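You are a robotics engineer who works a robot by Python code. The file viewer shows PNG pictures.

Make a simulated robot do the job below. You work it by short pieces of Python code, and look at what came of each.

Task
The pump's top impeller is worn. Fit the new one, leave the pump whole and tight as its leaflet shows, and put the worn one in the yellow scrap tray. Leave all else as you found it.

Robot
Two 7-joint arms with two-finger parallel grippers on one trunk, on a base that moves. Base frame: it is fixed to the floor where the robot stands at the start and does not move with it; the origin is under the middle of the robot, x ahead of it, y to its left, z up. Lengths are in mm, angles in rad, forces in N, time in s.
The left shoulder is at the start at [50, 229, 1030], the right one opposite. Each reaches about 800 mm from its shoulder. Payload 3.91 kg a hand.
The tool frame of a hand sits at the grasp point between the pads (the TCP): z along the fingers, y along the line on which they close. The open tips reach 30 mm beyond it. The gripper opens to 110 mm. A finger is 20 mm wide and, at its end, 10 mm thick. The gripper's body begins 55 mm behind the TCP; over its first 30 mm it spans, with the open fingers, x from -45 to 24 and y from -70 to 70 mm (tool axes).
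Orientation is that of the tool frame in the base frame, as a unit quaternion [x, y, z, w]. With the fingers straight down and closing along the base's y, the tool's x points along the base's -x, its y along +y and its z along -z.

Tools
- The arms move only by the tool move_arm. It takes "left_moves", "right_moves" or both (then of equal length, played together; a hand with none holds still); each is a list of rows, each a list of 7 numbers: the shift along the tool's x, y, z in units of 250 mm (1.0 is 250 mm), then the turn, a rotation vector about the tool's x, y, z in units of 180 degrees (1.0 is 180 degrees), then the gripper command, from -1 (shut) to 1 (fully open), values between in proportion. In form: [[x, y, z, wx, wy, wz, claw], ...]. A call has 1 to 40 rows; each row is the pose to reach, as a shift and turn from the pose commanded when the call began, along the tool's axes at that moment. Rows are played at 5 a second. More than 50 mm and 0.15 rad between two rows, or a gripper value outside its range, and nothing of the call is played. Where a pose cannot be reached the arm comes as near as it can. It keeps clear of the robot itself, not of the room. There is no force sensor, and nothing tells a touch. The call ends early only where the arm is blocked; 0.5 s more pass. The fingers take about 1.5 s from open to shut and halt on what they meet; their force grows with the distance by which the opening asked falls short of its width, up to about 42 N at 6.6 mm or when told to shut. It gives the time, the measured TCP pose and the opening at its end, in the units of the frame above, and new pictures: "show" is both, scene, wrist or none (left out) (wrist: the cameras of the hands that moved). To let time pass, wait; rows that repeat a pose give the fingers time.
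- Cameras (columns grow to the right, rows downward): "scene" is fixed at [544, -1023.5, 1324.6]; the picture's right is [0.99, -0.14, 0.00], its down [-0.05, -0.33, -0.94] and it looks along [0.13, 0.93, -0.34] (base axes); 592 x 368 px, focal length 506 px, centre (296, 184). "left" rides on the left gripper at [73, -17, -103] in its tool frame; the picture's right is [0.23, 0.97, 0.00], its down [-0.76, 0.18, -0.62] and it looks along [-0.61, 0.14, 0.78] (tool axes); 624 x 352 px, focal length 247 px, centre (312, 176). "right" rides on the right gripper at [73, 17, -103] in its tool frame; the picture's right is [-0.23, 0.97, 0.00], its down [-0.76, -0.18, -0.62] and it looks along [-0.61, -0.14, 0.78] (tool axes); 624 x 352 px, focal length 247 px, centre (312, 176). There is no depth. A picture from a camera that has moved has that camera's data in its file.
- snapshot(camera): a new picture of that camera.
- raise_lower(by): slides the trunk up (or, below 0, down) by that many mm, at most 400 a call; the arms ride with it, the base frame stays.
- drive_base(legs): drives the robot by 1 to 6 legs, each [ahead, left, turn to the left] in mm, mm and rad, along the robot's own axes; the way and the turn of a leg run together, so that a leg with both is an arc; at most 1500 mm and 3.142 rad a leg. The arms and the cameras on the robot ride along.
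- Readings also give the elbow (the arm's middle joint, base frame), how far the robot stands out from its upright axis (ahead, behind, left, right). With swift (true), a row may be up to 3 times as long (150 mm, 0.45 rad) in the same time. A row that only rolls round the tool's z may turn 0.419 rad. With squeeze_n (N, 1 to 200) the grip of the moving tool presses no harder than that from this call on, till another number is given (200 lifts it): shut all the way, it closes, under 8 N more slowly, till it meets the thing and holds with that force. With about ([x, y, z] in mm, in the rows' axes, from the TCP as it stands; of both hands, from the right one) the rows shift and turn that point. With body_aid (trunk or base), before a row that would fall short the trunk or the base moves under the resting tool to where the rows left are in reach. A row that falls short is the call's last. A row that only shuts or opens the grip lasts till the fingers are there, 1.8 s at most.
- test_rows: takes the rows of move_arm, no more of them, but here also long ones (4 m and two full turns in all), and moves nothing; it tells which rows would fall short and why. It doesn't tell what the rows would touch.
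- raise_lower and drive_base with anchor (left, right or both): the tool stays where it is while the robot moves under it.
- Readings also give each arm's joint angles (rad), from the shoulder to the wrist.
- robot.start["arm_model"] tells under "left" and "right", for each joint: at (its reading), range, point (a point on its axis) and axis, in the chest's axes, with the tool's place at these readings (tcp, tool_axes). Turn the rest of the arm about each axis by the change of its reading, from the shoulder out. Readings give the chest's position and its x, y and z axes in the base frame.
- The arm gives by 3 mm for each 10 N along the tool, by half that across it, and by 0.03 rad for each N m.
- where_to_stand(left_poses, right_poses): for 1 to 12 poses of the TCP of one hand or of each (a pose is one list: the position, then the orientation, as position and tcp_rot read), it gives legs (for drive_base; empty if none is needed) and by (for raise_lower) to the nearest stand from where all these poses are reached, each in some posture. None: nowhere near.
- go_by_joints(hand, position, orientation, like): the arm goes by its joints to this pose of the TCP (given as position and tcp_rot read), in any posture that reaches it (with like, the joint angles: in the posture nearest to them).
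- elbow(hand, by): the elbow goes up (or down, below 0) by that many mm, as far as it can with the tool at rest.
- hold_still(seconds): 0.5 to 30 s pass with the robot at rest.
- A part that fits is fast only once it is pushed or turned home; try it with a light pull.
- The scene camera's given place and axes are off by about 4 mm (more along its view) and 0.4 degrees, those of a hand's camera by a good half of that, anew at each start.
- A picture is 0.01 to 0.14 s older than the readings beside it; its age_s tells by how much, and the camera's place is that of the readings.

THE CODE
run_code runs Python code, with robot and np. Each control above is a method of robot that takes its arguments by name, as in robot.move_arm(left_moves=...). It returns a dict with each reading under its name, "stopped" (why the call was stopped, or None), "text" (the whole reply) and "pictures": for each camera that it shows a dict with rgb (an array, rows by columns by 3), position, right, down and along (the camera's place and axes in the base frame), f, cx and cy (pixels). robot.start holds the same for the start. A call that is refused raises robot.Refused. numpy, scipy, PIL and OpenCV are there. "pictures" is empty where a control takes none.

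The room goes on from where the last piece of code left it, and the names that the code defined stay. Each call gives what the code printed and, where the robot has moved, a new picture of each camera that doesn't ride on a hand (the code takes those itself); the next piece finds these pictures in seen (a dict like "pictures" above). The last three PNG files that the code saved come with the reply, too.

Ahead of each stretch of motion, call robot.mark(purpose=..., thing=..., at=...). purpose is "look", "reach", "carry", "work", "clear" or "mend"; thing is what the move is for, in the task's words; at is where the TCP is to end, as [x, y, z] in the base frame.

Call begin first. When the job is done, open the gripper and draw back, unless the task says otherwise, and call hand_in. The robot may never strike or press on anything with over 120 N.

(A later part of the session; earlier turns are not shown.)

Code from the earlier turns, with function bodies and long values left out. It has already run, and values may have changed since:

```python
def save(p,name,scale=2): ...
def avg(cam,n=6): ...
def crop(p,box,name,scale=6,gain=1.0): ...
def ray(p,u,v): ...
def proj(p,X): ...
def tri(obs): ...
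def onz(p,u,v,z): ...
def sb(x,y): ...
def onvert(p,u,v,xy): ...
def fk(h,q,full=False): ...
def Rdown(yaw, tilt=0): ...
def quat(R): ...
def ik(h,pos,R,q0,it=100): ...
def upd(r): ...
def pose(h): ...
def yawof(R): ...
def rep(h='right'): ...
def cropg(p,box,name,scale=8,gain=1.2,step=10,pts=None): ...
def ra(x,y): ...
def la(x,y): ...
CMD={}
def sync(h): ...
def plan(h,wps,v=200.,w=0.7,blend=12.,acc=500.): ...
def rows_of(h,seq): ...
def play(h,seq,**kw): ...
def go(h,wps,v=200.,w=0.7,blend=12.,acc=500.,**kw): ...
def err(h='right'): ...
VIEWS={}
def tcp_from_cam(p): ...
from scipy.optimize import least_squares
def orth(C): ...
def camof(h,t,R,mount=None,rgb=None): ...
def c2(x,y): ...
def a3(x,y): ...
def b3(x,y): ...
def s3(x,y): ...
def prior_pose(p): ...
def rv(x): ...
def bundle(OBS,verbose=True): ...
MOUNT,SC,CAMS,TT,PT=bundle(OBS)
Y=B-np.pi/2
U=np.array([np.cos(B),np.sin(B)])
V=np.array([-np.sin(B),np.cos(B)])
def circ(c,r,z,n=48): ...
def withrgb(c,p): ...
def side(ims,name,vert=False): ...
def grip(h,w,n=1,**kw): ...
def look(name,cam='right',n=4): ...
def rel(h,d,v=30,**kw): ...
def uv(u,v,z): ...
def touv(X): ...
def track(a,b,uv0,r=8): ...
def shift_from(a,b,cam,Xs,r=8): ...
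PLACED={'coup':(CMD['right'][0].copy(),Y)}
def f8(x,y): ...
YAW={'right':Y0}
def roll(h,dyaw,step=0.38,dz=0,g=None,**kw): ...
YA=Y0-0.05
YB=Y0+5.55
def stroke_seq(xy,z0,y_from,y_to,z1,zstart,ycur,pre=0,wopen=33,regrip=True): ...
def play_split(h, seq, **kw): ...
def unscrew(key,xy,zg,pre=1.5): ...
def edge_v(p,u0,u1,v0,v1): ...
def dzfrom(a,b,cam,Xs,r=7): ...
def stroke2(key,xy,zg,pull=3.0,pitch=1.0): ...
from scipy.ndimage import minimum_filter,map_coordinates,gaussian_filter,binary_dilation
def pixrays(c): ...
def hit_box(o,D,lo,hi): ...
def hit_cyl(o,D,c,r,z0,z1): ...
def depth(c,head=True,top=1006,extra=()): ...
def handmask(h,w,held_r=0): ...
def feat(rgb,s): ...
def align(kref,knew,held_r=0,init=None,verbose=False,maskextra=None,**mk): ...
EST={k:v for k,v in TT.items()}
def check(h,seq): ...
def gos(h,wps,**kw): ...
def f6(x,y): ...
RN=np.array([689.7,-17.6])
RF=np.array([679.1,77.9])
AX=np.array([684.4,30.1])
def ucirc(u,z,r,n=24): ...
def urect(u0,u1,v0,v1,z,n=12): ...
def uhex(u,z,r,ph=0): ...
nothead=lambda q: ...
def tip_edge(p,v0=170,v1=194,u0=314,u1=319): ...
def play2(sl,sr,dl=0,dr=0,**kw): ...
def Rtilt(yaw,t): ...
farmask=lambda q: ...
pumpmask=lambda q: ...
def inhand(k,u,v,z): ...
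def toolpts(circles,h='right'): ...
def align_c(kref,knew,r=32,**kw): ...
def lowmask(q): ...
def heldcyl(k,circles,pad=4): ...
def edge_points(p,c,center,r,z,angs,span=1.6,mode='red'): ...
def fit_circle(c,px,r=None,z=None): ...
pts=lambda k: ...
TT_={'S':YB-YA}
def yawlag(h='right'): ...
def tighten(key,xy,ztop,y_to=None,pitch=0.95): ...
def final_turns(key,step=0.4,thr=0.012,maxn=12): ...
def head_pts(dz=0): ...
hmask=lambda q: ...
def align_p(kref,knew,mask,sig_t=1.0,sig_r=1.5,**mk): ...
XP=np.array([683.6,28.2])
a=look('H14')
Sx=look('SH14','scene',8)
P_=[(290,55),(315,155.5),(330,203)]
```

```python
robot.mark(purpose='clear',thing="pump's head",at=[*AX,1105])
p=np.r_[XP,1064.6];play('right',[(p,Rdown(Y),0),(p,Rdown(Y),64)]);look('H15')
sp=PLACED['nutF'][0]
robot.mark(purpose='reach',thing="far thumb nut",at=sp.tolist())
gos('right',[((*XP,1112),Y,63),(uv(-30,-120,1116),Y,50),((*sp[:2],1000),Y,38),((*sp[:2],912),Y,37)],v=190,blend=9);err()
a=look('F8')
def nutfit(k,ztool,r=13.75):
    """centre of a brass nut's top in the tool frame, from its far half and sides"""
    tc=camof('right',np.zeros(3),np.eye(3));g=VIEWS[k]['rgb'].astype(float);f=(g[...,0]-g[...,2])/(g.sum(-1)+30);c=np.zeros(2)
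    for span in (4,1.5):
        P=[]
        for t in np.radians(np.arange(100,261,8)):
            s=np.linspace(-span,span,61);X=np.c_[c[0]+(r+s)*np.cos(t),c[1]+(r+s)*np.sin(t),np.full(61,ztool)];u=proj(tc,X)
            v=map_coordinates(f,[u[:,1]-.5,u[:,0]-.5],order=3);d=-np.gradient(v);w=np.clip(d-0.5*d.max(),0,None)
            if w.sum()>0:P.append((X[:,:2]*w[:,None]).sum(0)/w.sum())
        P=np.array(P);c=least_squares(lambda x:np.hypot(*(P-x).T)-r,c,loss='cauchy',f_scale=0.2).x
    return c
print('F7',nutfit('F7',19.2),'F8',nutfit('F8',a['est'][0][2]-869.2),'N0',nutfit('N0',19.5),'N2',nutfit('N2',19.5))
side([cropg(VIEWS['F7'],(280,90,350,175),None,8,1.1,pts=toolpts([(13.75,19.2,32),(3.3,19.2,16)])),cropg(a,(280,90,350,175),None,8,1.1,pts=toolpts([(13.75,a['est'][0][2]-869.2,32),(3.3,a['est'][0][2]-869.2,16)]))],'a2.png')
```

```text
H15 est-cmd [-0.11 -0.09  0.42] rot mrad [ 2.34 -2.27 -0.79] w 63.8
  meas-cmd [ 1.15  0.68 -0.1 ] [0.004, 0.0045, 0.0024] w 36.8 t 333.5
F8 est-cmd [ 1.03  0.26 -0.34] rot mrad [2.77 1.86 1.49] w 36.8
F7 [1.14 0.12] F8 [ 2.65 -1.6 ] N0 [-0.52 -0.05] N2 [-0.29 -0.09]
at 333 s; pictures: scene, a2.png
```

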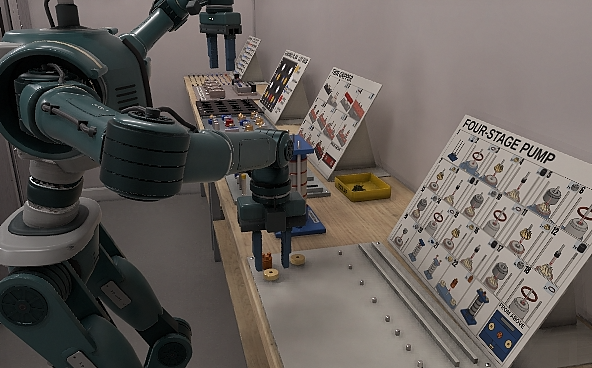

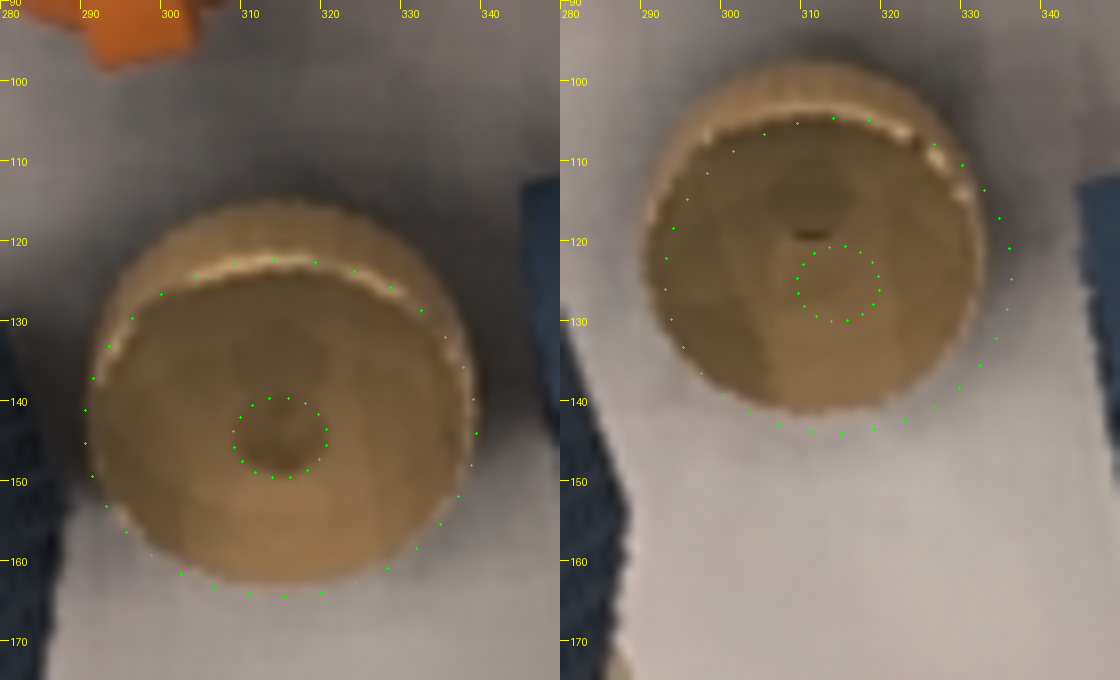

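```python
q=sp[:2]-1.5*U+1.3*V
gos('right',[((*q,902),Y,36),((*q,888.8),Y,36)],v=35,blend=1.5);err()
look('F9');print(nutfit('F9',19.5,13.4))
grip('right',0);err();look('F10');print(nutfit('F10',19.5,13.4),nutfit('F5',19.5,13.4),nutfit('N7',19.5,13.4))
side([cropg(VIEWS[k_],(280,100,350,175),None,8,1.1,pts=toolpts([(13.4,19.5,32),(3.3,19.5,16)])) for k_ in ['F5','F9','F10']],'a3.png')
```

```text
meas-cmd [0.28 0.65 1.  ] [0.0055, 0.0031, -0.0005] w 36.8 t 334.6
F9 est-cmd [0.22 0.56 0.3 ] rot mrad [ 3.71  2.07 -0.44] w 36.8
[0.03 0.63]
  meas-cmd [0.38 0.75 1.  ] [0.0055, 0.0031, -0.0005] w 24.1 t 335.4
F10 est-cmd [0.25 0.6  0.3 ] rot mrad [ 3.73  2.01 -0.45] w 24.1
[-0.1   0.08] [ 0.26 -0.15] [0.05 0.47]
at 335 s; pictures: scene, a3.png
```

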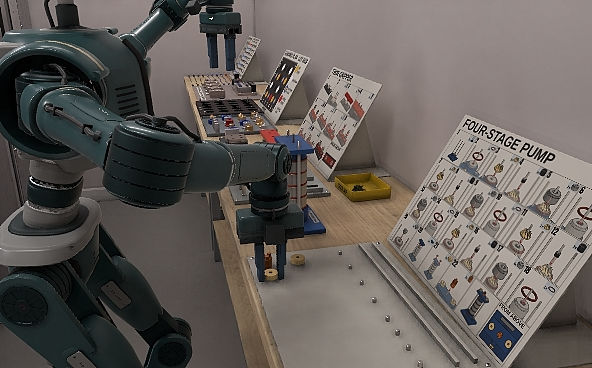

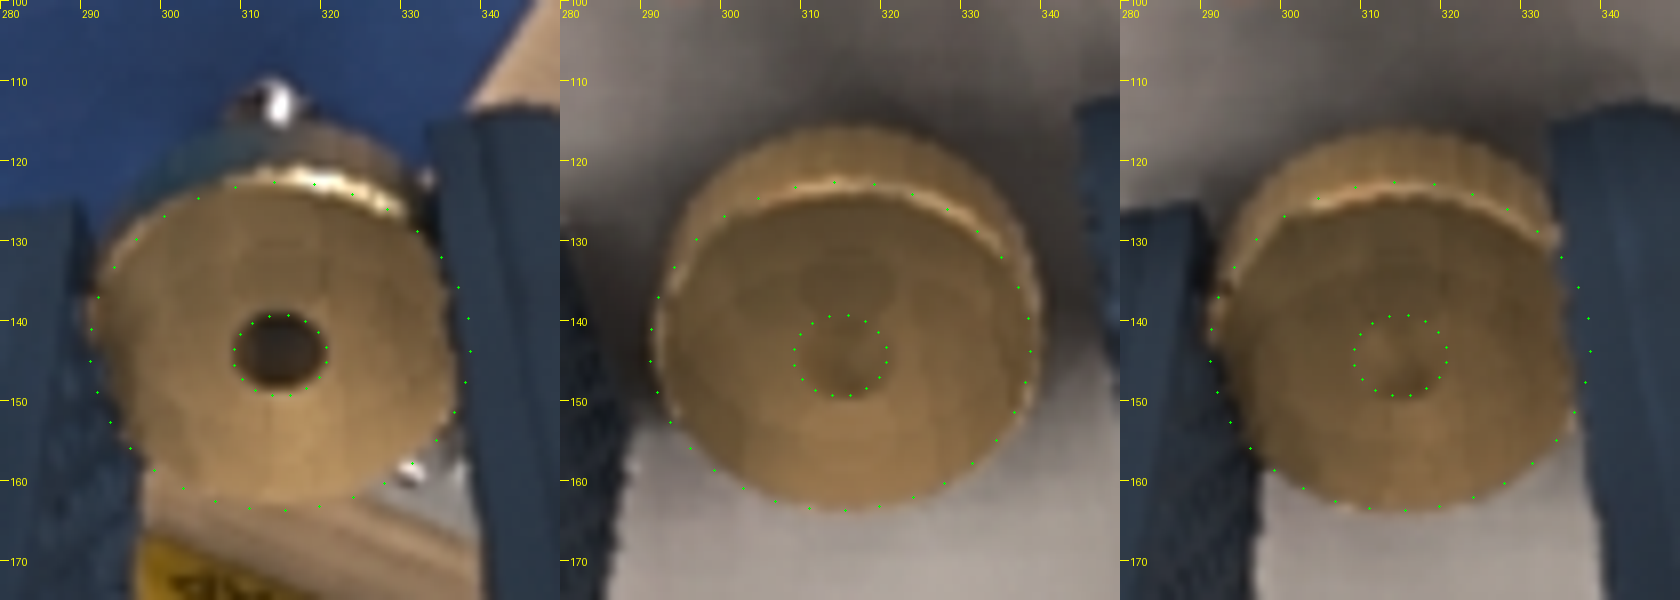

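```python
robot.mark(purpose='carry',thing="far thumb nut",at=[*RF,1076.5])
XF=np.array([679.0,77.2])
gos('right',[((*q,990),Y+0.2),(uv(-60,-170,1105),Y+0.9),(uv(-5,0,1116),YB-0.3),((*XF,1112),YB),((*XF,1095),YB)],v=150,w=0.72,acc=400,blend=8);err()
a=look('F11');align('F5','F11',held_r=15)
def rodpts(k,c): return np.r_[proj(CAMS[k],np.r_[circ(c,4,1040,16),circ(c,3,1053,16),urect(-29,29,-62,62,1040),circ(AX,2,1059,12)]),toolpts([(13.4,19.5,32)])]
side([cropg(VIEWS[k_],(240,20,380,170),None,6,1.3,pts=rodpts(k_,RF)) for k_ in ['F5','F11']],'a4.png')
```

```text
meas-cmd [0.5 1.5 1.4] [0.0026, -0.001, 0.0007] w 24.1 t 340.1
F11 est-cmd [0.24 0.46 0.97] rot mrad [ 1.73 -0.75 -0.4 ] w 24.1
F11 vs F5 shift [ 1.55  0.33 -1.58] | pos [ 680.08   78.01 1095.44] -cmd [1.08 0.81 0.44] rot-cmd [ 1.66 -1.67  0.96] rms 0.081
at 340 s; pictures: scene, a4.png
```

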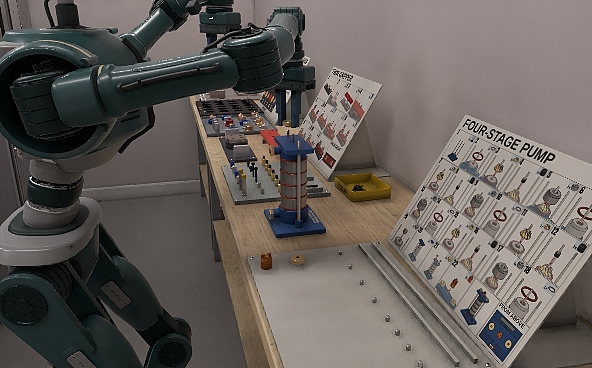

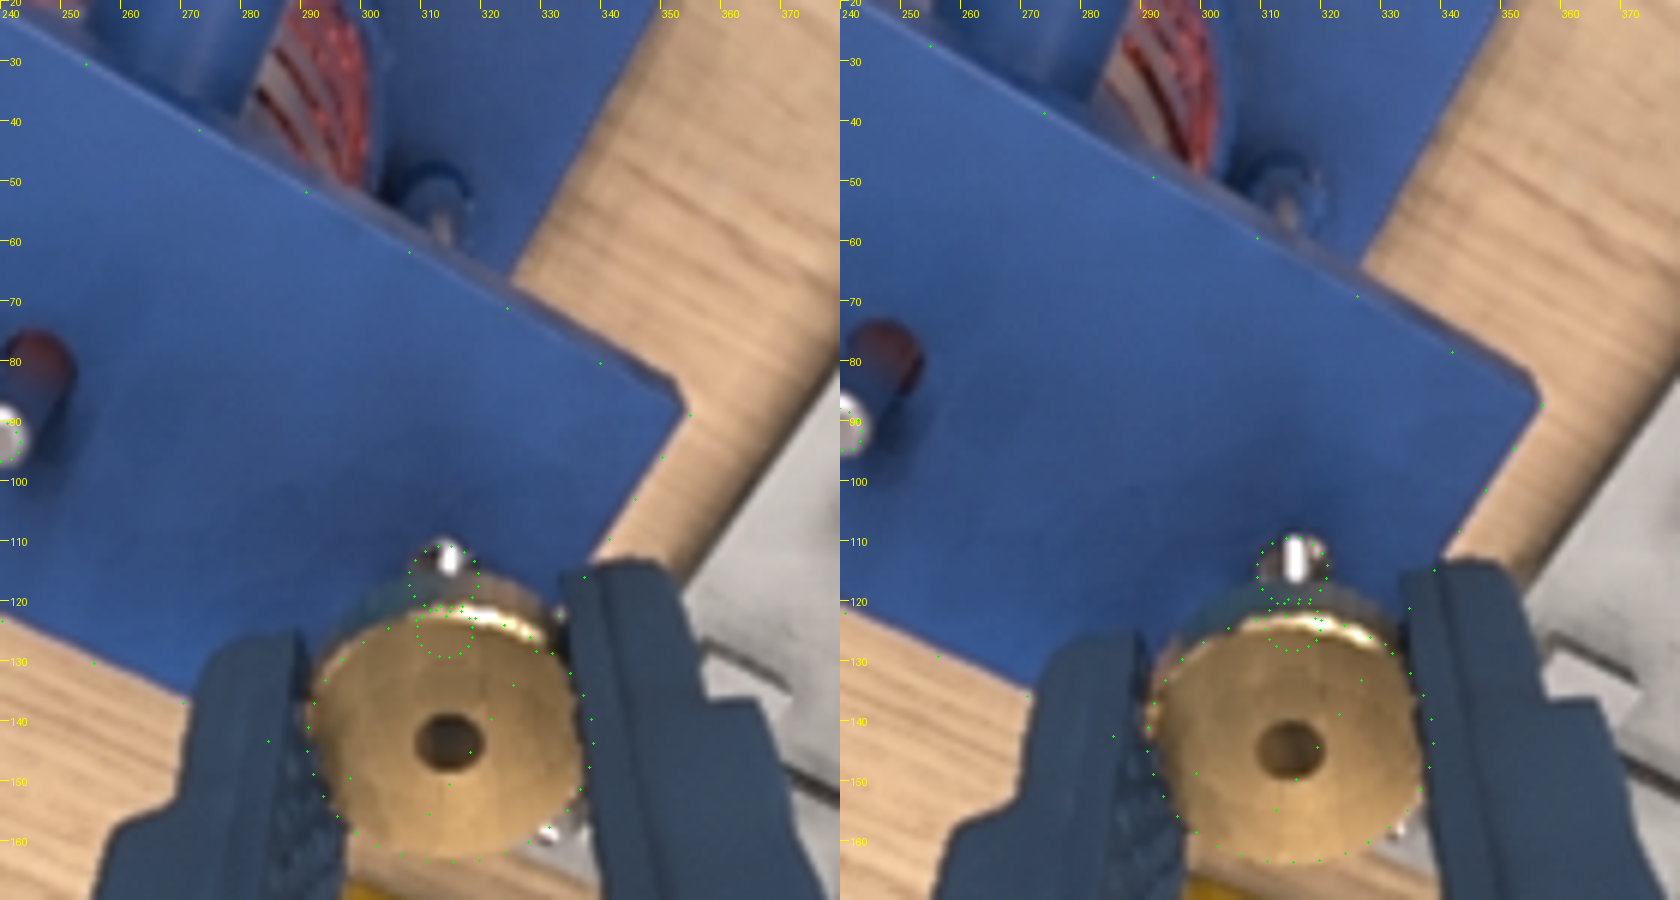

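```python
XF=np.array([677.9,76.8])
gos('right',[((*XF,1092.5),YB),((*XF,1074),YB)],v=14,blend=0.7);err()
a=look('F12');align('F3','F12',held_r=15)
side([cropg(VIEWS[k_],(280,70,370,180),None,7,1.3,pts=rodpts(k_,RF)) for k_ in ['F3','F12']],'a5.png')
```

```text
meas-cmd [0.6 0.5 3.5] [0.0043, -0.0047, -0.0012] w 24.1 t 342.0
F12 est-cmd [0.38 0.13 2.32] rot mrad [ 3.19 -2.74 -0.95] w 24.1
F12 vs F3 shift [ 0.1   0.13 -0.18] | pos [ 678.91   77.26 1076.6 ] -cmd [1.01 0.46 2.6 ] rot-cmd [ 1.36 -1.72 -3.37] rms 0.075
at 342 s; pictures: scene, a5.png
```

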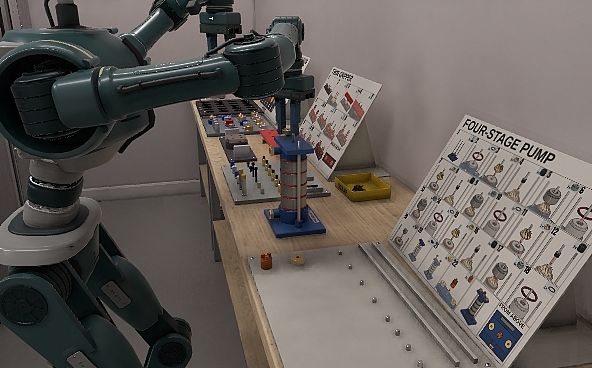

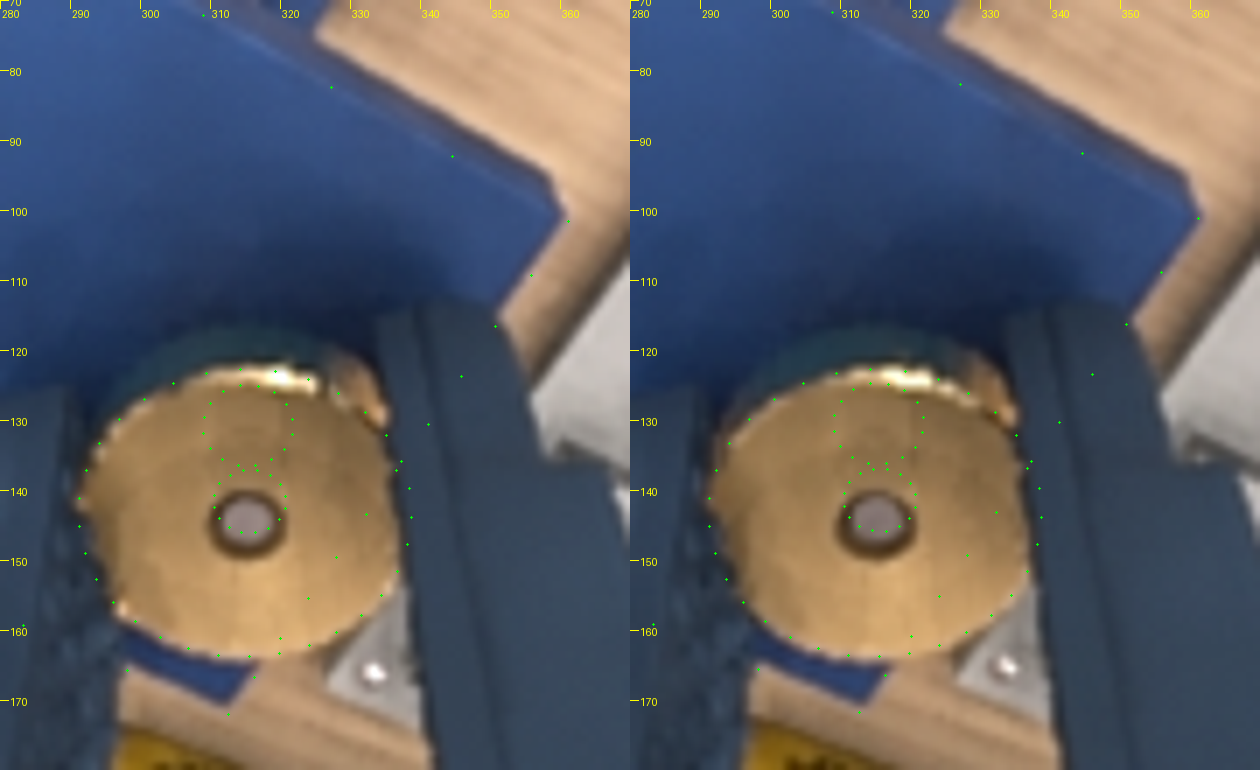

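```python
robot.mark(purpose='work',thing="far thumb nut",at=[*RF,1072.5])
XF=np.array([678.7,77.2])
p0=CMD['right'][0]
seq=stroke_seq(XF,1074,YB,YA,1073.6,1074,YB,0,regrip=False)
seq=[(np.r_[p0[:2]+(XF-p0[:2])*min(1,(i+1)/6),s[0][2]],s[1],s[2]) for i,s in enumerate(seq)]
r=play('right',seq);YAW['right']=YA;TT_['F']=YB-YA;print('lag',yawlag());err()
look('F13');ks=['F13']
for i in range(3):
    if r['stopped'] or yawlag()>0.012:break
    r=tighten('F',XF,1076.0);k='F%d'%(14+i);look(k);ks.append(k)
side([cropg(VIEWS[k_],(288,110,342,170),None,7,0.9,step=5) for k_ in ['F1']+ks],'a6.png')
```

```text
lag -0.0019515295745239376
  meas-cmd [-0.5  1.1  3.5] [0.0028, -0.0001, -0.002] w 24.1 t 345.4
F13 est-cmd [-0.04  0.44  2.29] rot mrad [ 1.57 -0.58 -1.31] w 24.1
turns 1.78 yaw lag -0.0005   meas-cmd [0.5  1.3  0.59] [0.0, 0.0, -0.0005] w 23.9 t 352.7
F14 est-cmd [0.1  0.59 1.22] rot mrad [-0.57  0.27 -0.22] w 23.9
turns 2.67 yaw lag -0.0048   meas-cmd [0.8  0.5  1.94] [0.0028, -0.0001, -0.0048] w 24.0 t 360.1
F15 est-cmd [0.64 0.26 1.36] rot mrad [ 2.16 -0.77 -2.62] w 24.0
turns 3.57 yaw lag -0.0048   meas-cmd [0.7  0.1  2.39] [0.0028, -0.0001, -0.0048] w 24.0 t 367.3
F16 est-cmd [ 0.6  -0.02  1.63] rot mrad [ 2.1  -1.   -2.72] w 24.0
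at 367 s; pictures: scene, a6.png
```

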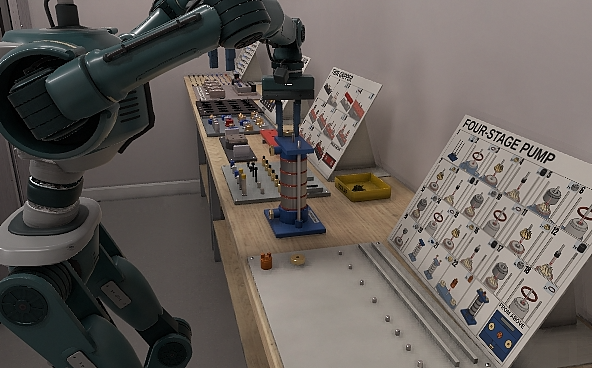

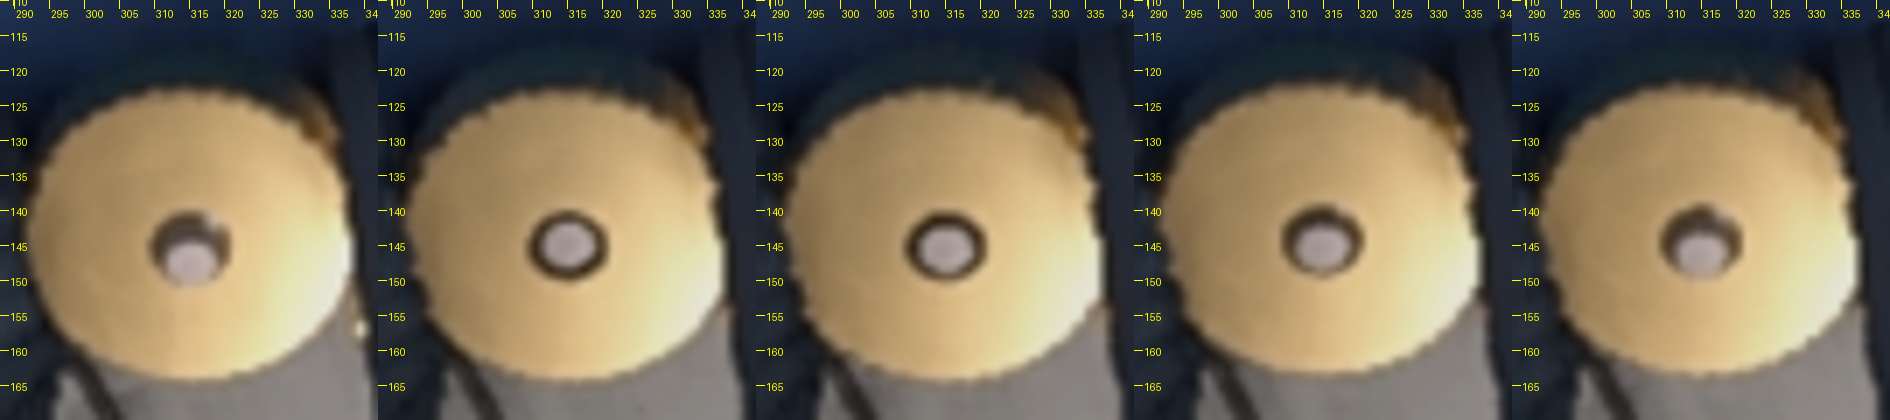

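```python
robot.mark(purpose='clear',thing="far thumb nut",at=[*RF,1110])
p=np.r_[XF,1072.6];play('right',[(p,Rdown(YA),35)])
sp=PLACED['nutN'][0]
robot.mark(purpose='reach',thing="near thumb nut",at=sp.tolist())
gos('right',[((*XF,1112),YA+0.3,36),(uv(-35,-190,1116),YA+1.9,37),((*sp[:2],1020),Y-0.6,37),((*sp[:2],908),Y,37)],v=150,w=0.72,blend=8);err()
a=look('N11');zt=a['est'][0][2]-869.4
cN=nutfit('N11',zt,13.4);print(cN,nutfit('N10',19,13.4))
cropg(a,(280,90,350,175),'a7.png',8,1.1,pts=toolpts([(13.4,zt,32),(3.3,zt,16)]))
```

```text
right hand would fall short: row 24, 25 (row 24: joint 6, 7 at its end (1 is at the shoulder); short by 9.0 mm and 2.513 rad; another posture of the arm reaches the last pose; with body_aid the robot looks for a place from which the rows are in reach)
Traceback (most recent call last):
  File "code104", line 6, in <module>
    gos('right',[((*XF,1112),YA+0.3,36),(uv(-35,-190,1116),YA+1.9,37),((*sp[:2],1020),Y-0.6,37),((*sp[:2],908),Y,37)],v=150,w=0.72,blend=8);err()
    ~~~^^^^^^^^^^^^^^^^^^^^^^^^^^^^^^^^^^^^^^^^^^^^^^^^^^^^^^^^^^^^^^^^^^^^^^^^^^^^^^^^^^^^^^^^^^^^^^^^^^^^^^^^^^^^^^^^^^^^^^^^^^^^^^^^^^^^
  File "code33", line 10, in gos
    assert check(h,seq),'out of reach'
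           ~~~~~^^^^^^^
AssertionError: out of reach
at 368 s; pictures: scene
```

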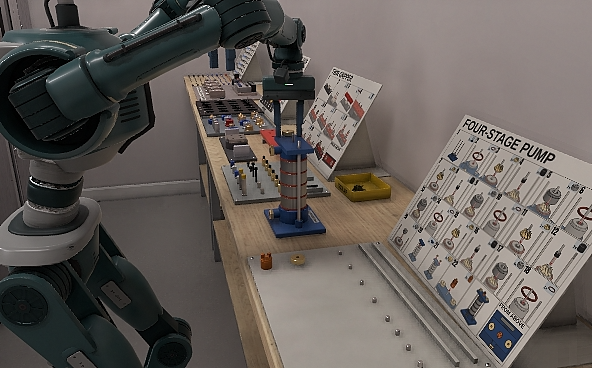

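```python
YN=Y-0.25
gos('right',[((*XF,1112),YA+0.3,36),(uv(-35,-190,1116),YA+1.8,37),((*sp[:2],1020),YN-0.55,37),((*sp[:2],908),YN,37)],v=150,w=0.72,blend=8);err()
a=look('N11');zt=a['est'][0][2]-869.4
cN=nutfit('N11',zt,13.4);print(cN,nutfit('N10',19,13.4))
cropg(a,(280,90,350,175),'a7.png',8,1.1,pts=toolpts([(13.4,zt,32),(3.3,zt,16)]))
```

```text
meas-cmd [-0.25  1.69  0.4 ] [-0.0028, 0.0002, -0.0009] w 35.9 t 373.0
N11 est-cmd [0.03 0.77 0.64] rot mrad [-1.02  0.03 -0.52] w 35.9
[0.15 0.35] [0.07 0.58]
at 373 s; pictures: scene, a7.png
```

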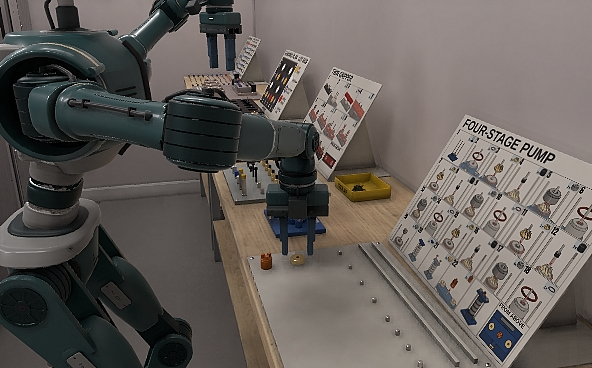

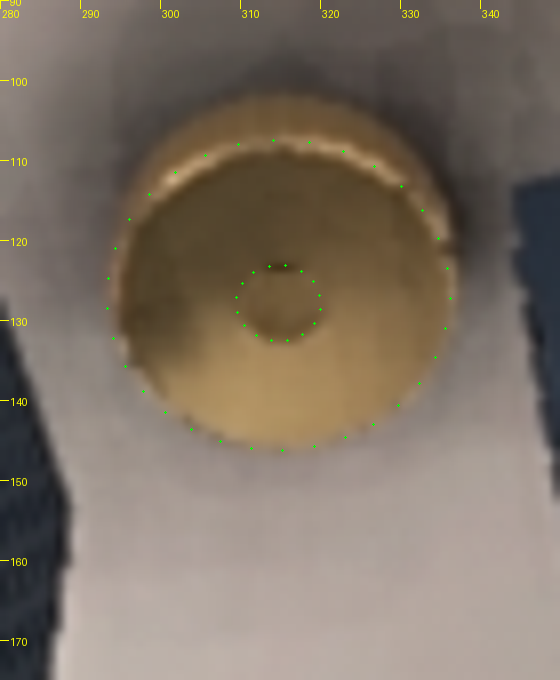

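```python
q=sp[:2]
gos('right',[((*q,888.7),YN,36)],v=40)
grip('right',0);err();look('N12');print(nutfit('N12',19.5,13.4))
robot.mark(purpose='carry',thing="near thumb nut",at=[*RN,1076.5])
XN=np.array([689.0,-18.3])
gos('right',[((*q,990),YN+0.2),(uv(-25,-180,1105),Y+0.9),(uv(-5,-80,1114),YB-0.3),((*XN,1110),YB),((*XN,1095),YB)],v=150,w=0.72,acc=400,blend=8);err()
a=look('N13');align('N7','N13',held_r=15);print(EST['N7'][0],nutfit('N13',19.5,13.4))
side([cropg(VIEWS[k_],(260,40,400,180),None,6,1.3,pts=rodpts(k_,RN)) for k_ in ['N7','N13']],'a8.png')
```

```text
meas-cmd [0.15 1.39 2.  ] [-0.0028, 0.0002, -0.0024] w 25.3 t 374.6
N12 est-cmd [0.09 1.12 1.03] rot mrad [-0.45  0.02 -1.73] w 25.3
[0.57 0.19]
  meas-cmd [-0.4  0.   1. ] [0.0018, 0.0008, -0.003] w 25.3 t 379.6
N13 est-cmd [-0.19  0.09  0.71] rot mrad [ 1.59 -0.83 -2.46] w 25.3
N13 vs N7 shift [ 0.19 -0.81 -1.57] | pos [ 689.44  -19.   1095.55] -cmd [ 0.44 -0.7   0.55] rot-cmd [ 0.65 -2.62 -0.58] rms 0.046
[ 689.25  -18.19 1097.13] [-0.25  0.54]
at 380 s; pictures: scene, a8.png
```

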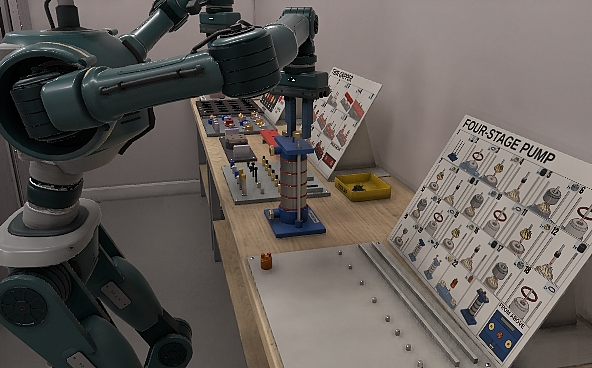

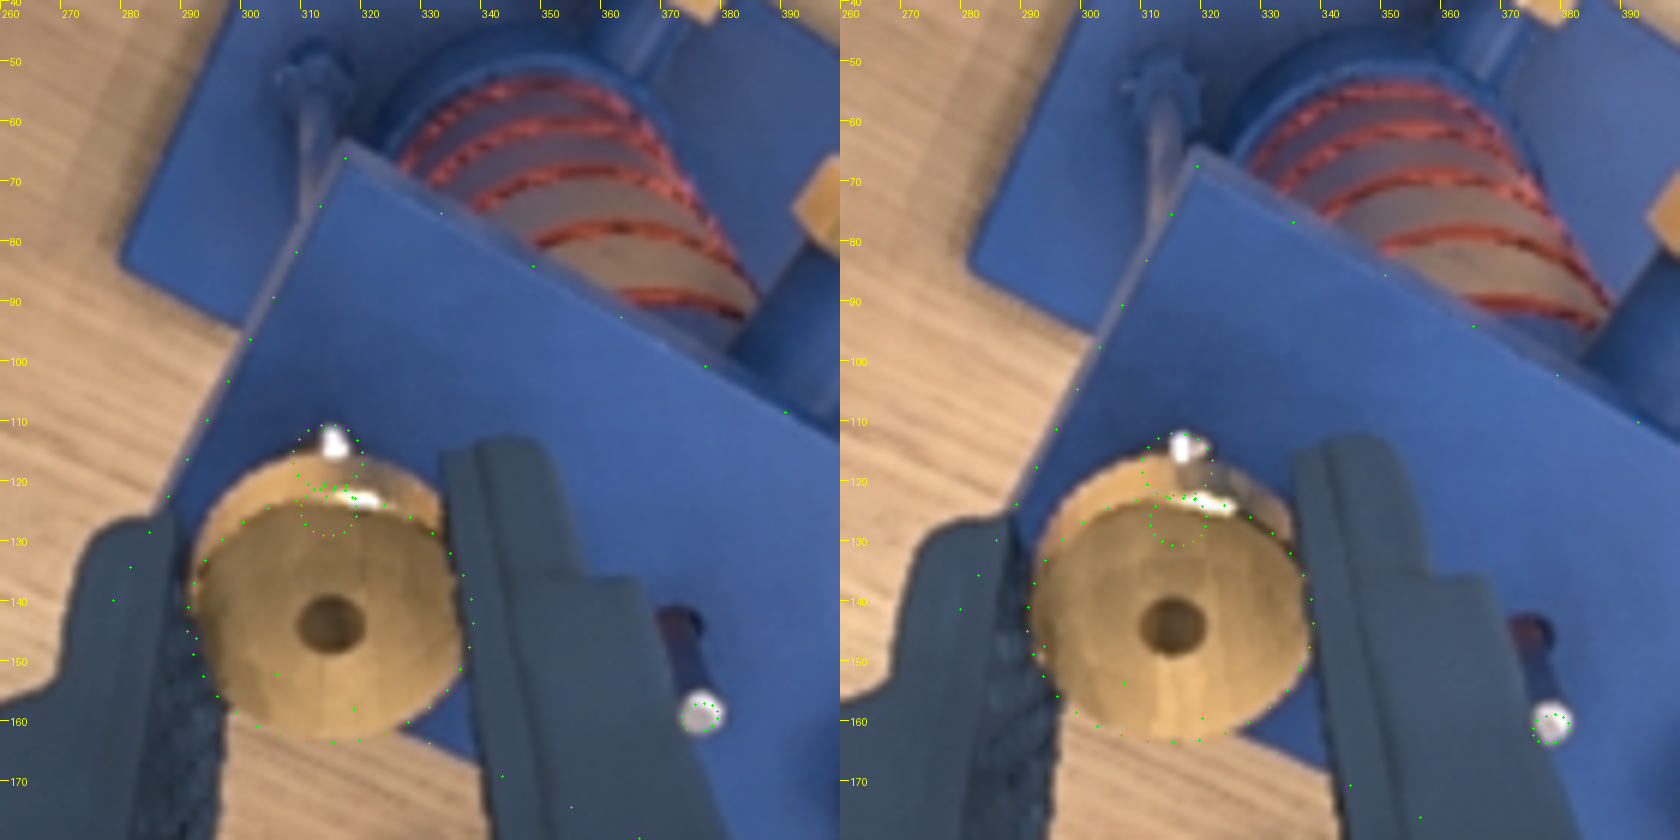

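```python
XN=np.array([689.2,-17.4])
gos('right',[((*XN,1092.5),YB),((*XN,1074),YB)],v=14,blend=0.7);err()
a=look('N14');align('N5','N14',held_r=15,extra=[((0,48),14,1043,1053)])
side([cropg(VIEWS[k_],(280,60,400,190),None,6,1.3) for k_ in ['N5','N14']],'a9.png')
```

```text
meas-cmd [-0.4 -0.5  6. ] [-0.0018, -0.0008, -0.0056] w 25.6 t 381.5
N14 est-cmd [-0.02 -0.32  3.99] rot mrad [-0.61 -1.24 -3.04] w 25.6
N14 vs N5 shift [-0.23 -0.51  1.39] | pos [ 688.87  -18.59 1078.51] -cmd [-0.33 -1.19  4.51] rot-cmd [ 0.45 -1.72 -3.05] rms 0.043
at 382 s; pictures: scene, a9.png
```

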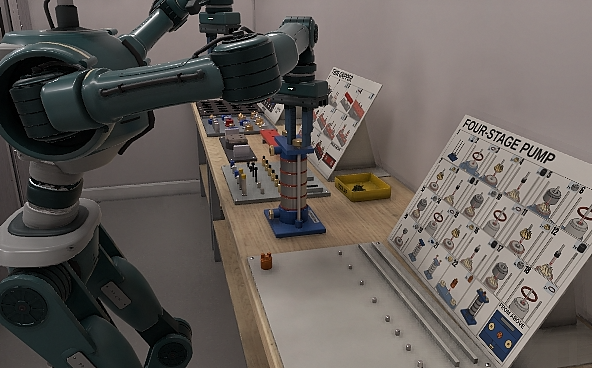

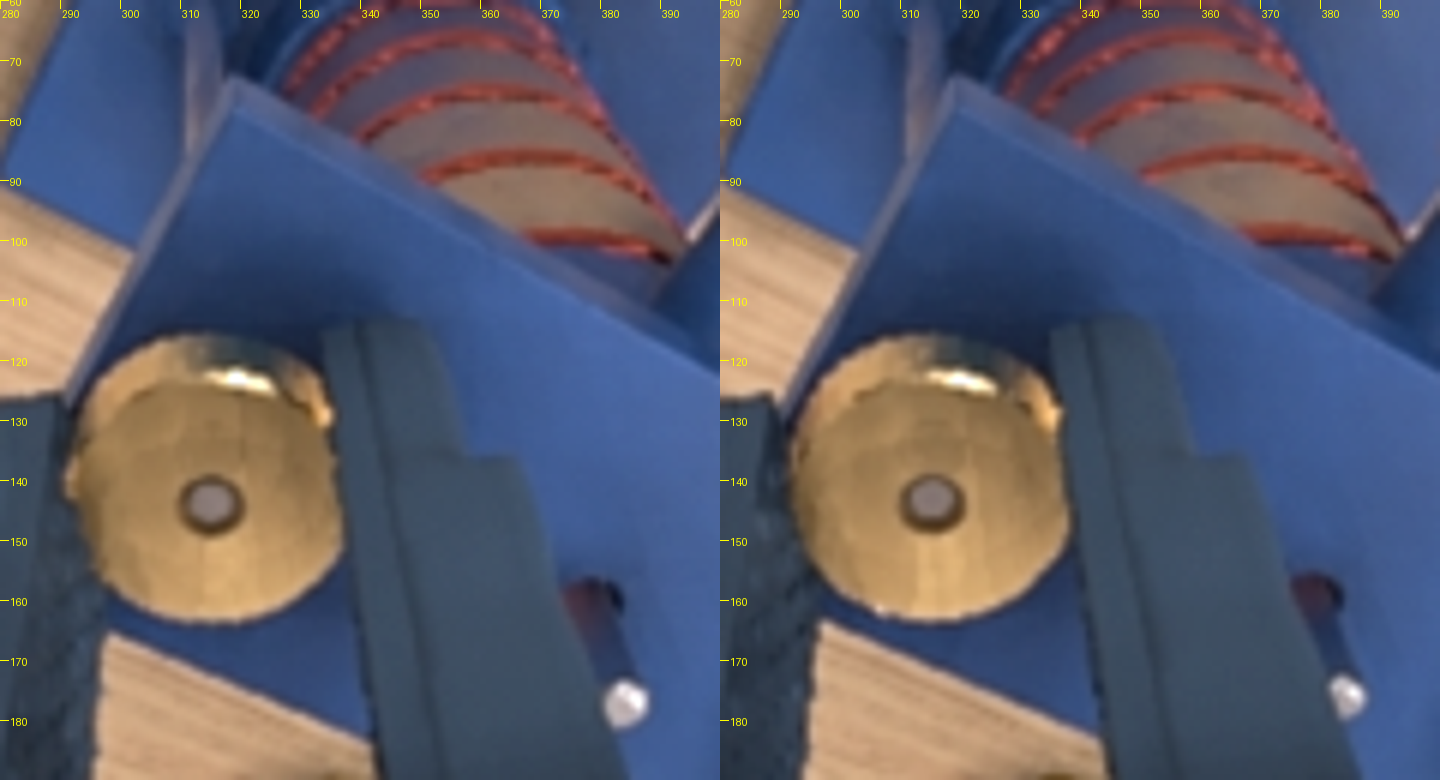

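```python
robot.mark(purpose='work',thing="near thumb nut",at=[*RN,1072.5])
XN=np.array([689.3,-17.9])
seq=stroke_seq(XN,1075,YB,YA,1074.6,1074,YB,0,regrip=False)
r=play('right',seq);YAW['right']=YA;TT_['N']=YB-YA;print('lag',yawlag());err()
look('N15');ks=['N15']
for i in range(3):
    if r['stopped'] or yawlag()>0.012:break
    r=tighten('N',XN,1075.8,pitch=0.8);k='N%d'%(16+i);look(k);ks.append(k)
side([cropg(VIEWS[k_],(288,110,342,170),None,7,0.9,step=5) for k_ in ['N0']+ks],'a10.png')
```

```text
lag -0.003327947409064702
  meas-cmd [-0.1  0.2  3.7] [0.0028, -0.0029, -0.0033] w 25.6 t 384.9
N15 est-cmd [-0.03 -0.49  2.54] rot mrad [ 1.6  -2.22 -1.86] w 25.6
turns 1.78 yaw lag -0.0005   meas-cmd [1.2  0.6  1.23] [-0.0014, 0.0014, -0.0005] w 24.2 t 392.2
N16 est-cmd [0.36 0.25 0.63] rot mrad [-0.73  0.66 -0.47] w 24.2
turns 2.67 yaw lag -0.0005   meas-cmd [0.1  0.   1.54] [-0.0014, 0.0014, -0.0005] w 24.0 t 399.5
N17 est-cmd [0.17 0.22 1.34] rot mrad [-0.69  0.61 -0.57] w 24.0
turns 3.57 yaw lag -0.0033   meas-cmd [-0.9   0.4   1.35] [-0.0014, 0.0014, -0.0033] w 24.0 t 406.7
N18 est-cmd [-0.19  0.16  1.11] rot mrad [-0.82  0.5  -1.92] w 24.0
at 407 s; pictures: scene, a10.png
```

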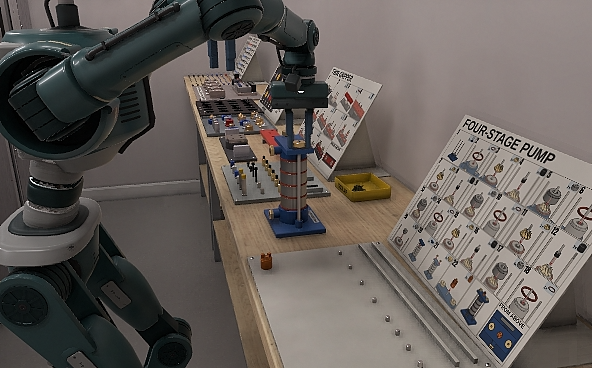

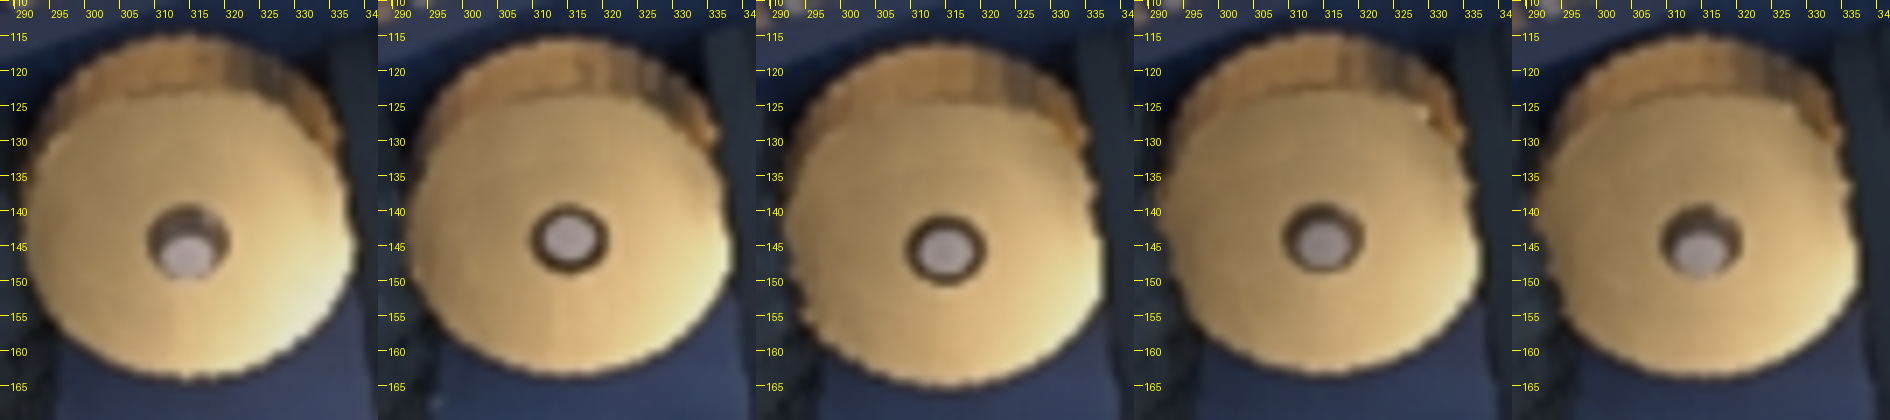

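```python
r=tighten('N',XN,1075.6,y_to=YB-3.2,pitch=0.8)
if not r['stopped'] and yawlag()<0.012: print(final_turns('N',step=0.6))
look('N19');Sx=look('SN19','scene',8)
side([cropg(VIEWS[k_],(288,110,342,170),None,7,0.9,step=5) for k_ in ['N0','N18','N19']]+[cropg(VIEWS[k_],(270,128,318,170),None,10,1.4) for k_ in ['SN0','SN19']],'a11.png')
```

```text
turns 4.07 yaw lag -0.0055   meas-cmd [ 0.8  -0.1   2.46] [-0.0019, -0.0008, -0.0055] w 24.0 t 413.0
turns 4.17 yaw lag -0.0025   meas-cmd [0.7  0.2  2.42] [0.0, 0.0, -0.0025] w 23.8 t 414.5
turns 4.27 yaw lag -0.0042   meas-cmd [-1.1   0.2   2.08] [0.0, 0.0, -0.0042] w 23.8 t 416.0
turns 4.36 yaw lag -0.0027   meas-cmd [-0.9   0.4   2.04] [0.0017, -0.001, -0.0027] w 23.8 t 417.5
turns 4.46 yaw lag -0.0005   meas-cmd [-0.6  0.5  2. ] [0.0, 0.0, -0.0005] w 23.8 t 419.0
end of stroke
False
N19 est-cmd [-0.17  0.08  1.18] rot mrad [-0.27 -0.01  0.69] w 23.8
at 419 s; pictures: scene
```

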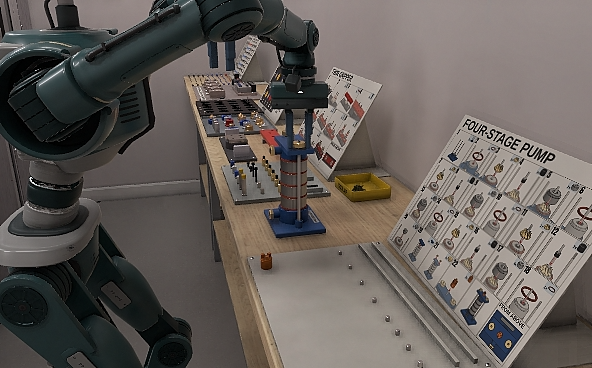

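View /workdir/runs/start0/a11.png

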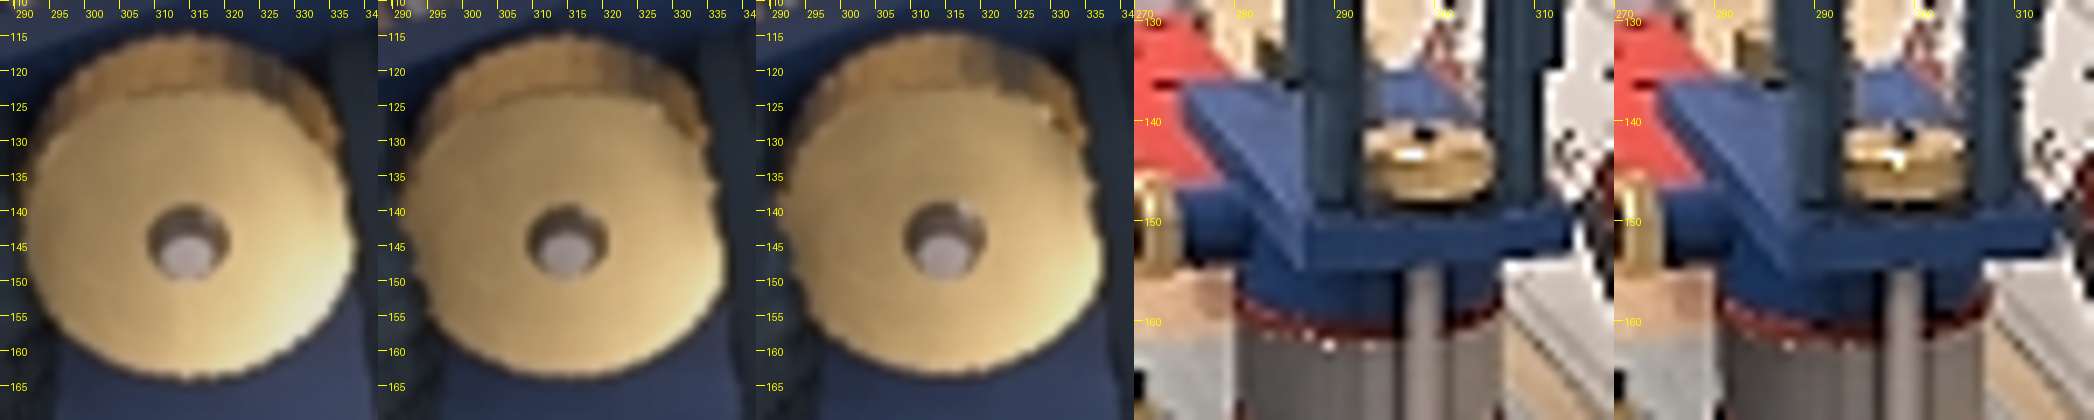

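```python
side([cropg(VIEWS[k_],(268,128,320,215),None,11,1.4) for k_ in ['SN0','SH14','SN19']],'a12.png')
side([cropg(VIEWS[k_],(240,0,420,215),None,5,1.3) for k_ in ['N0','N19']],'a13.png')
```

```text
at 419 s; pictures: a12.png, a13.png
```

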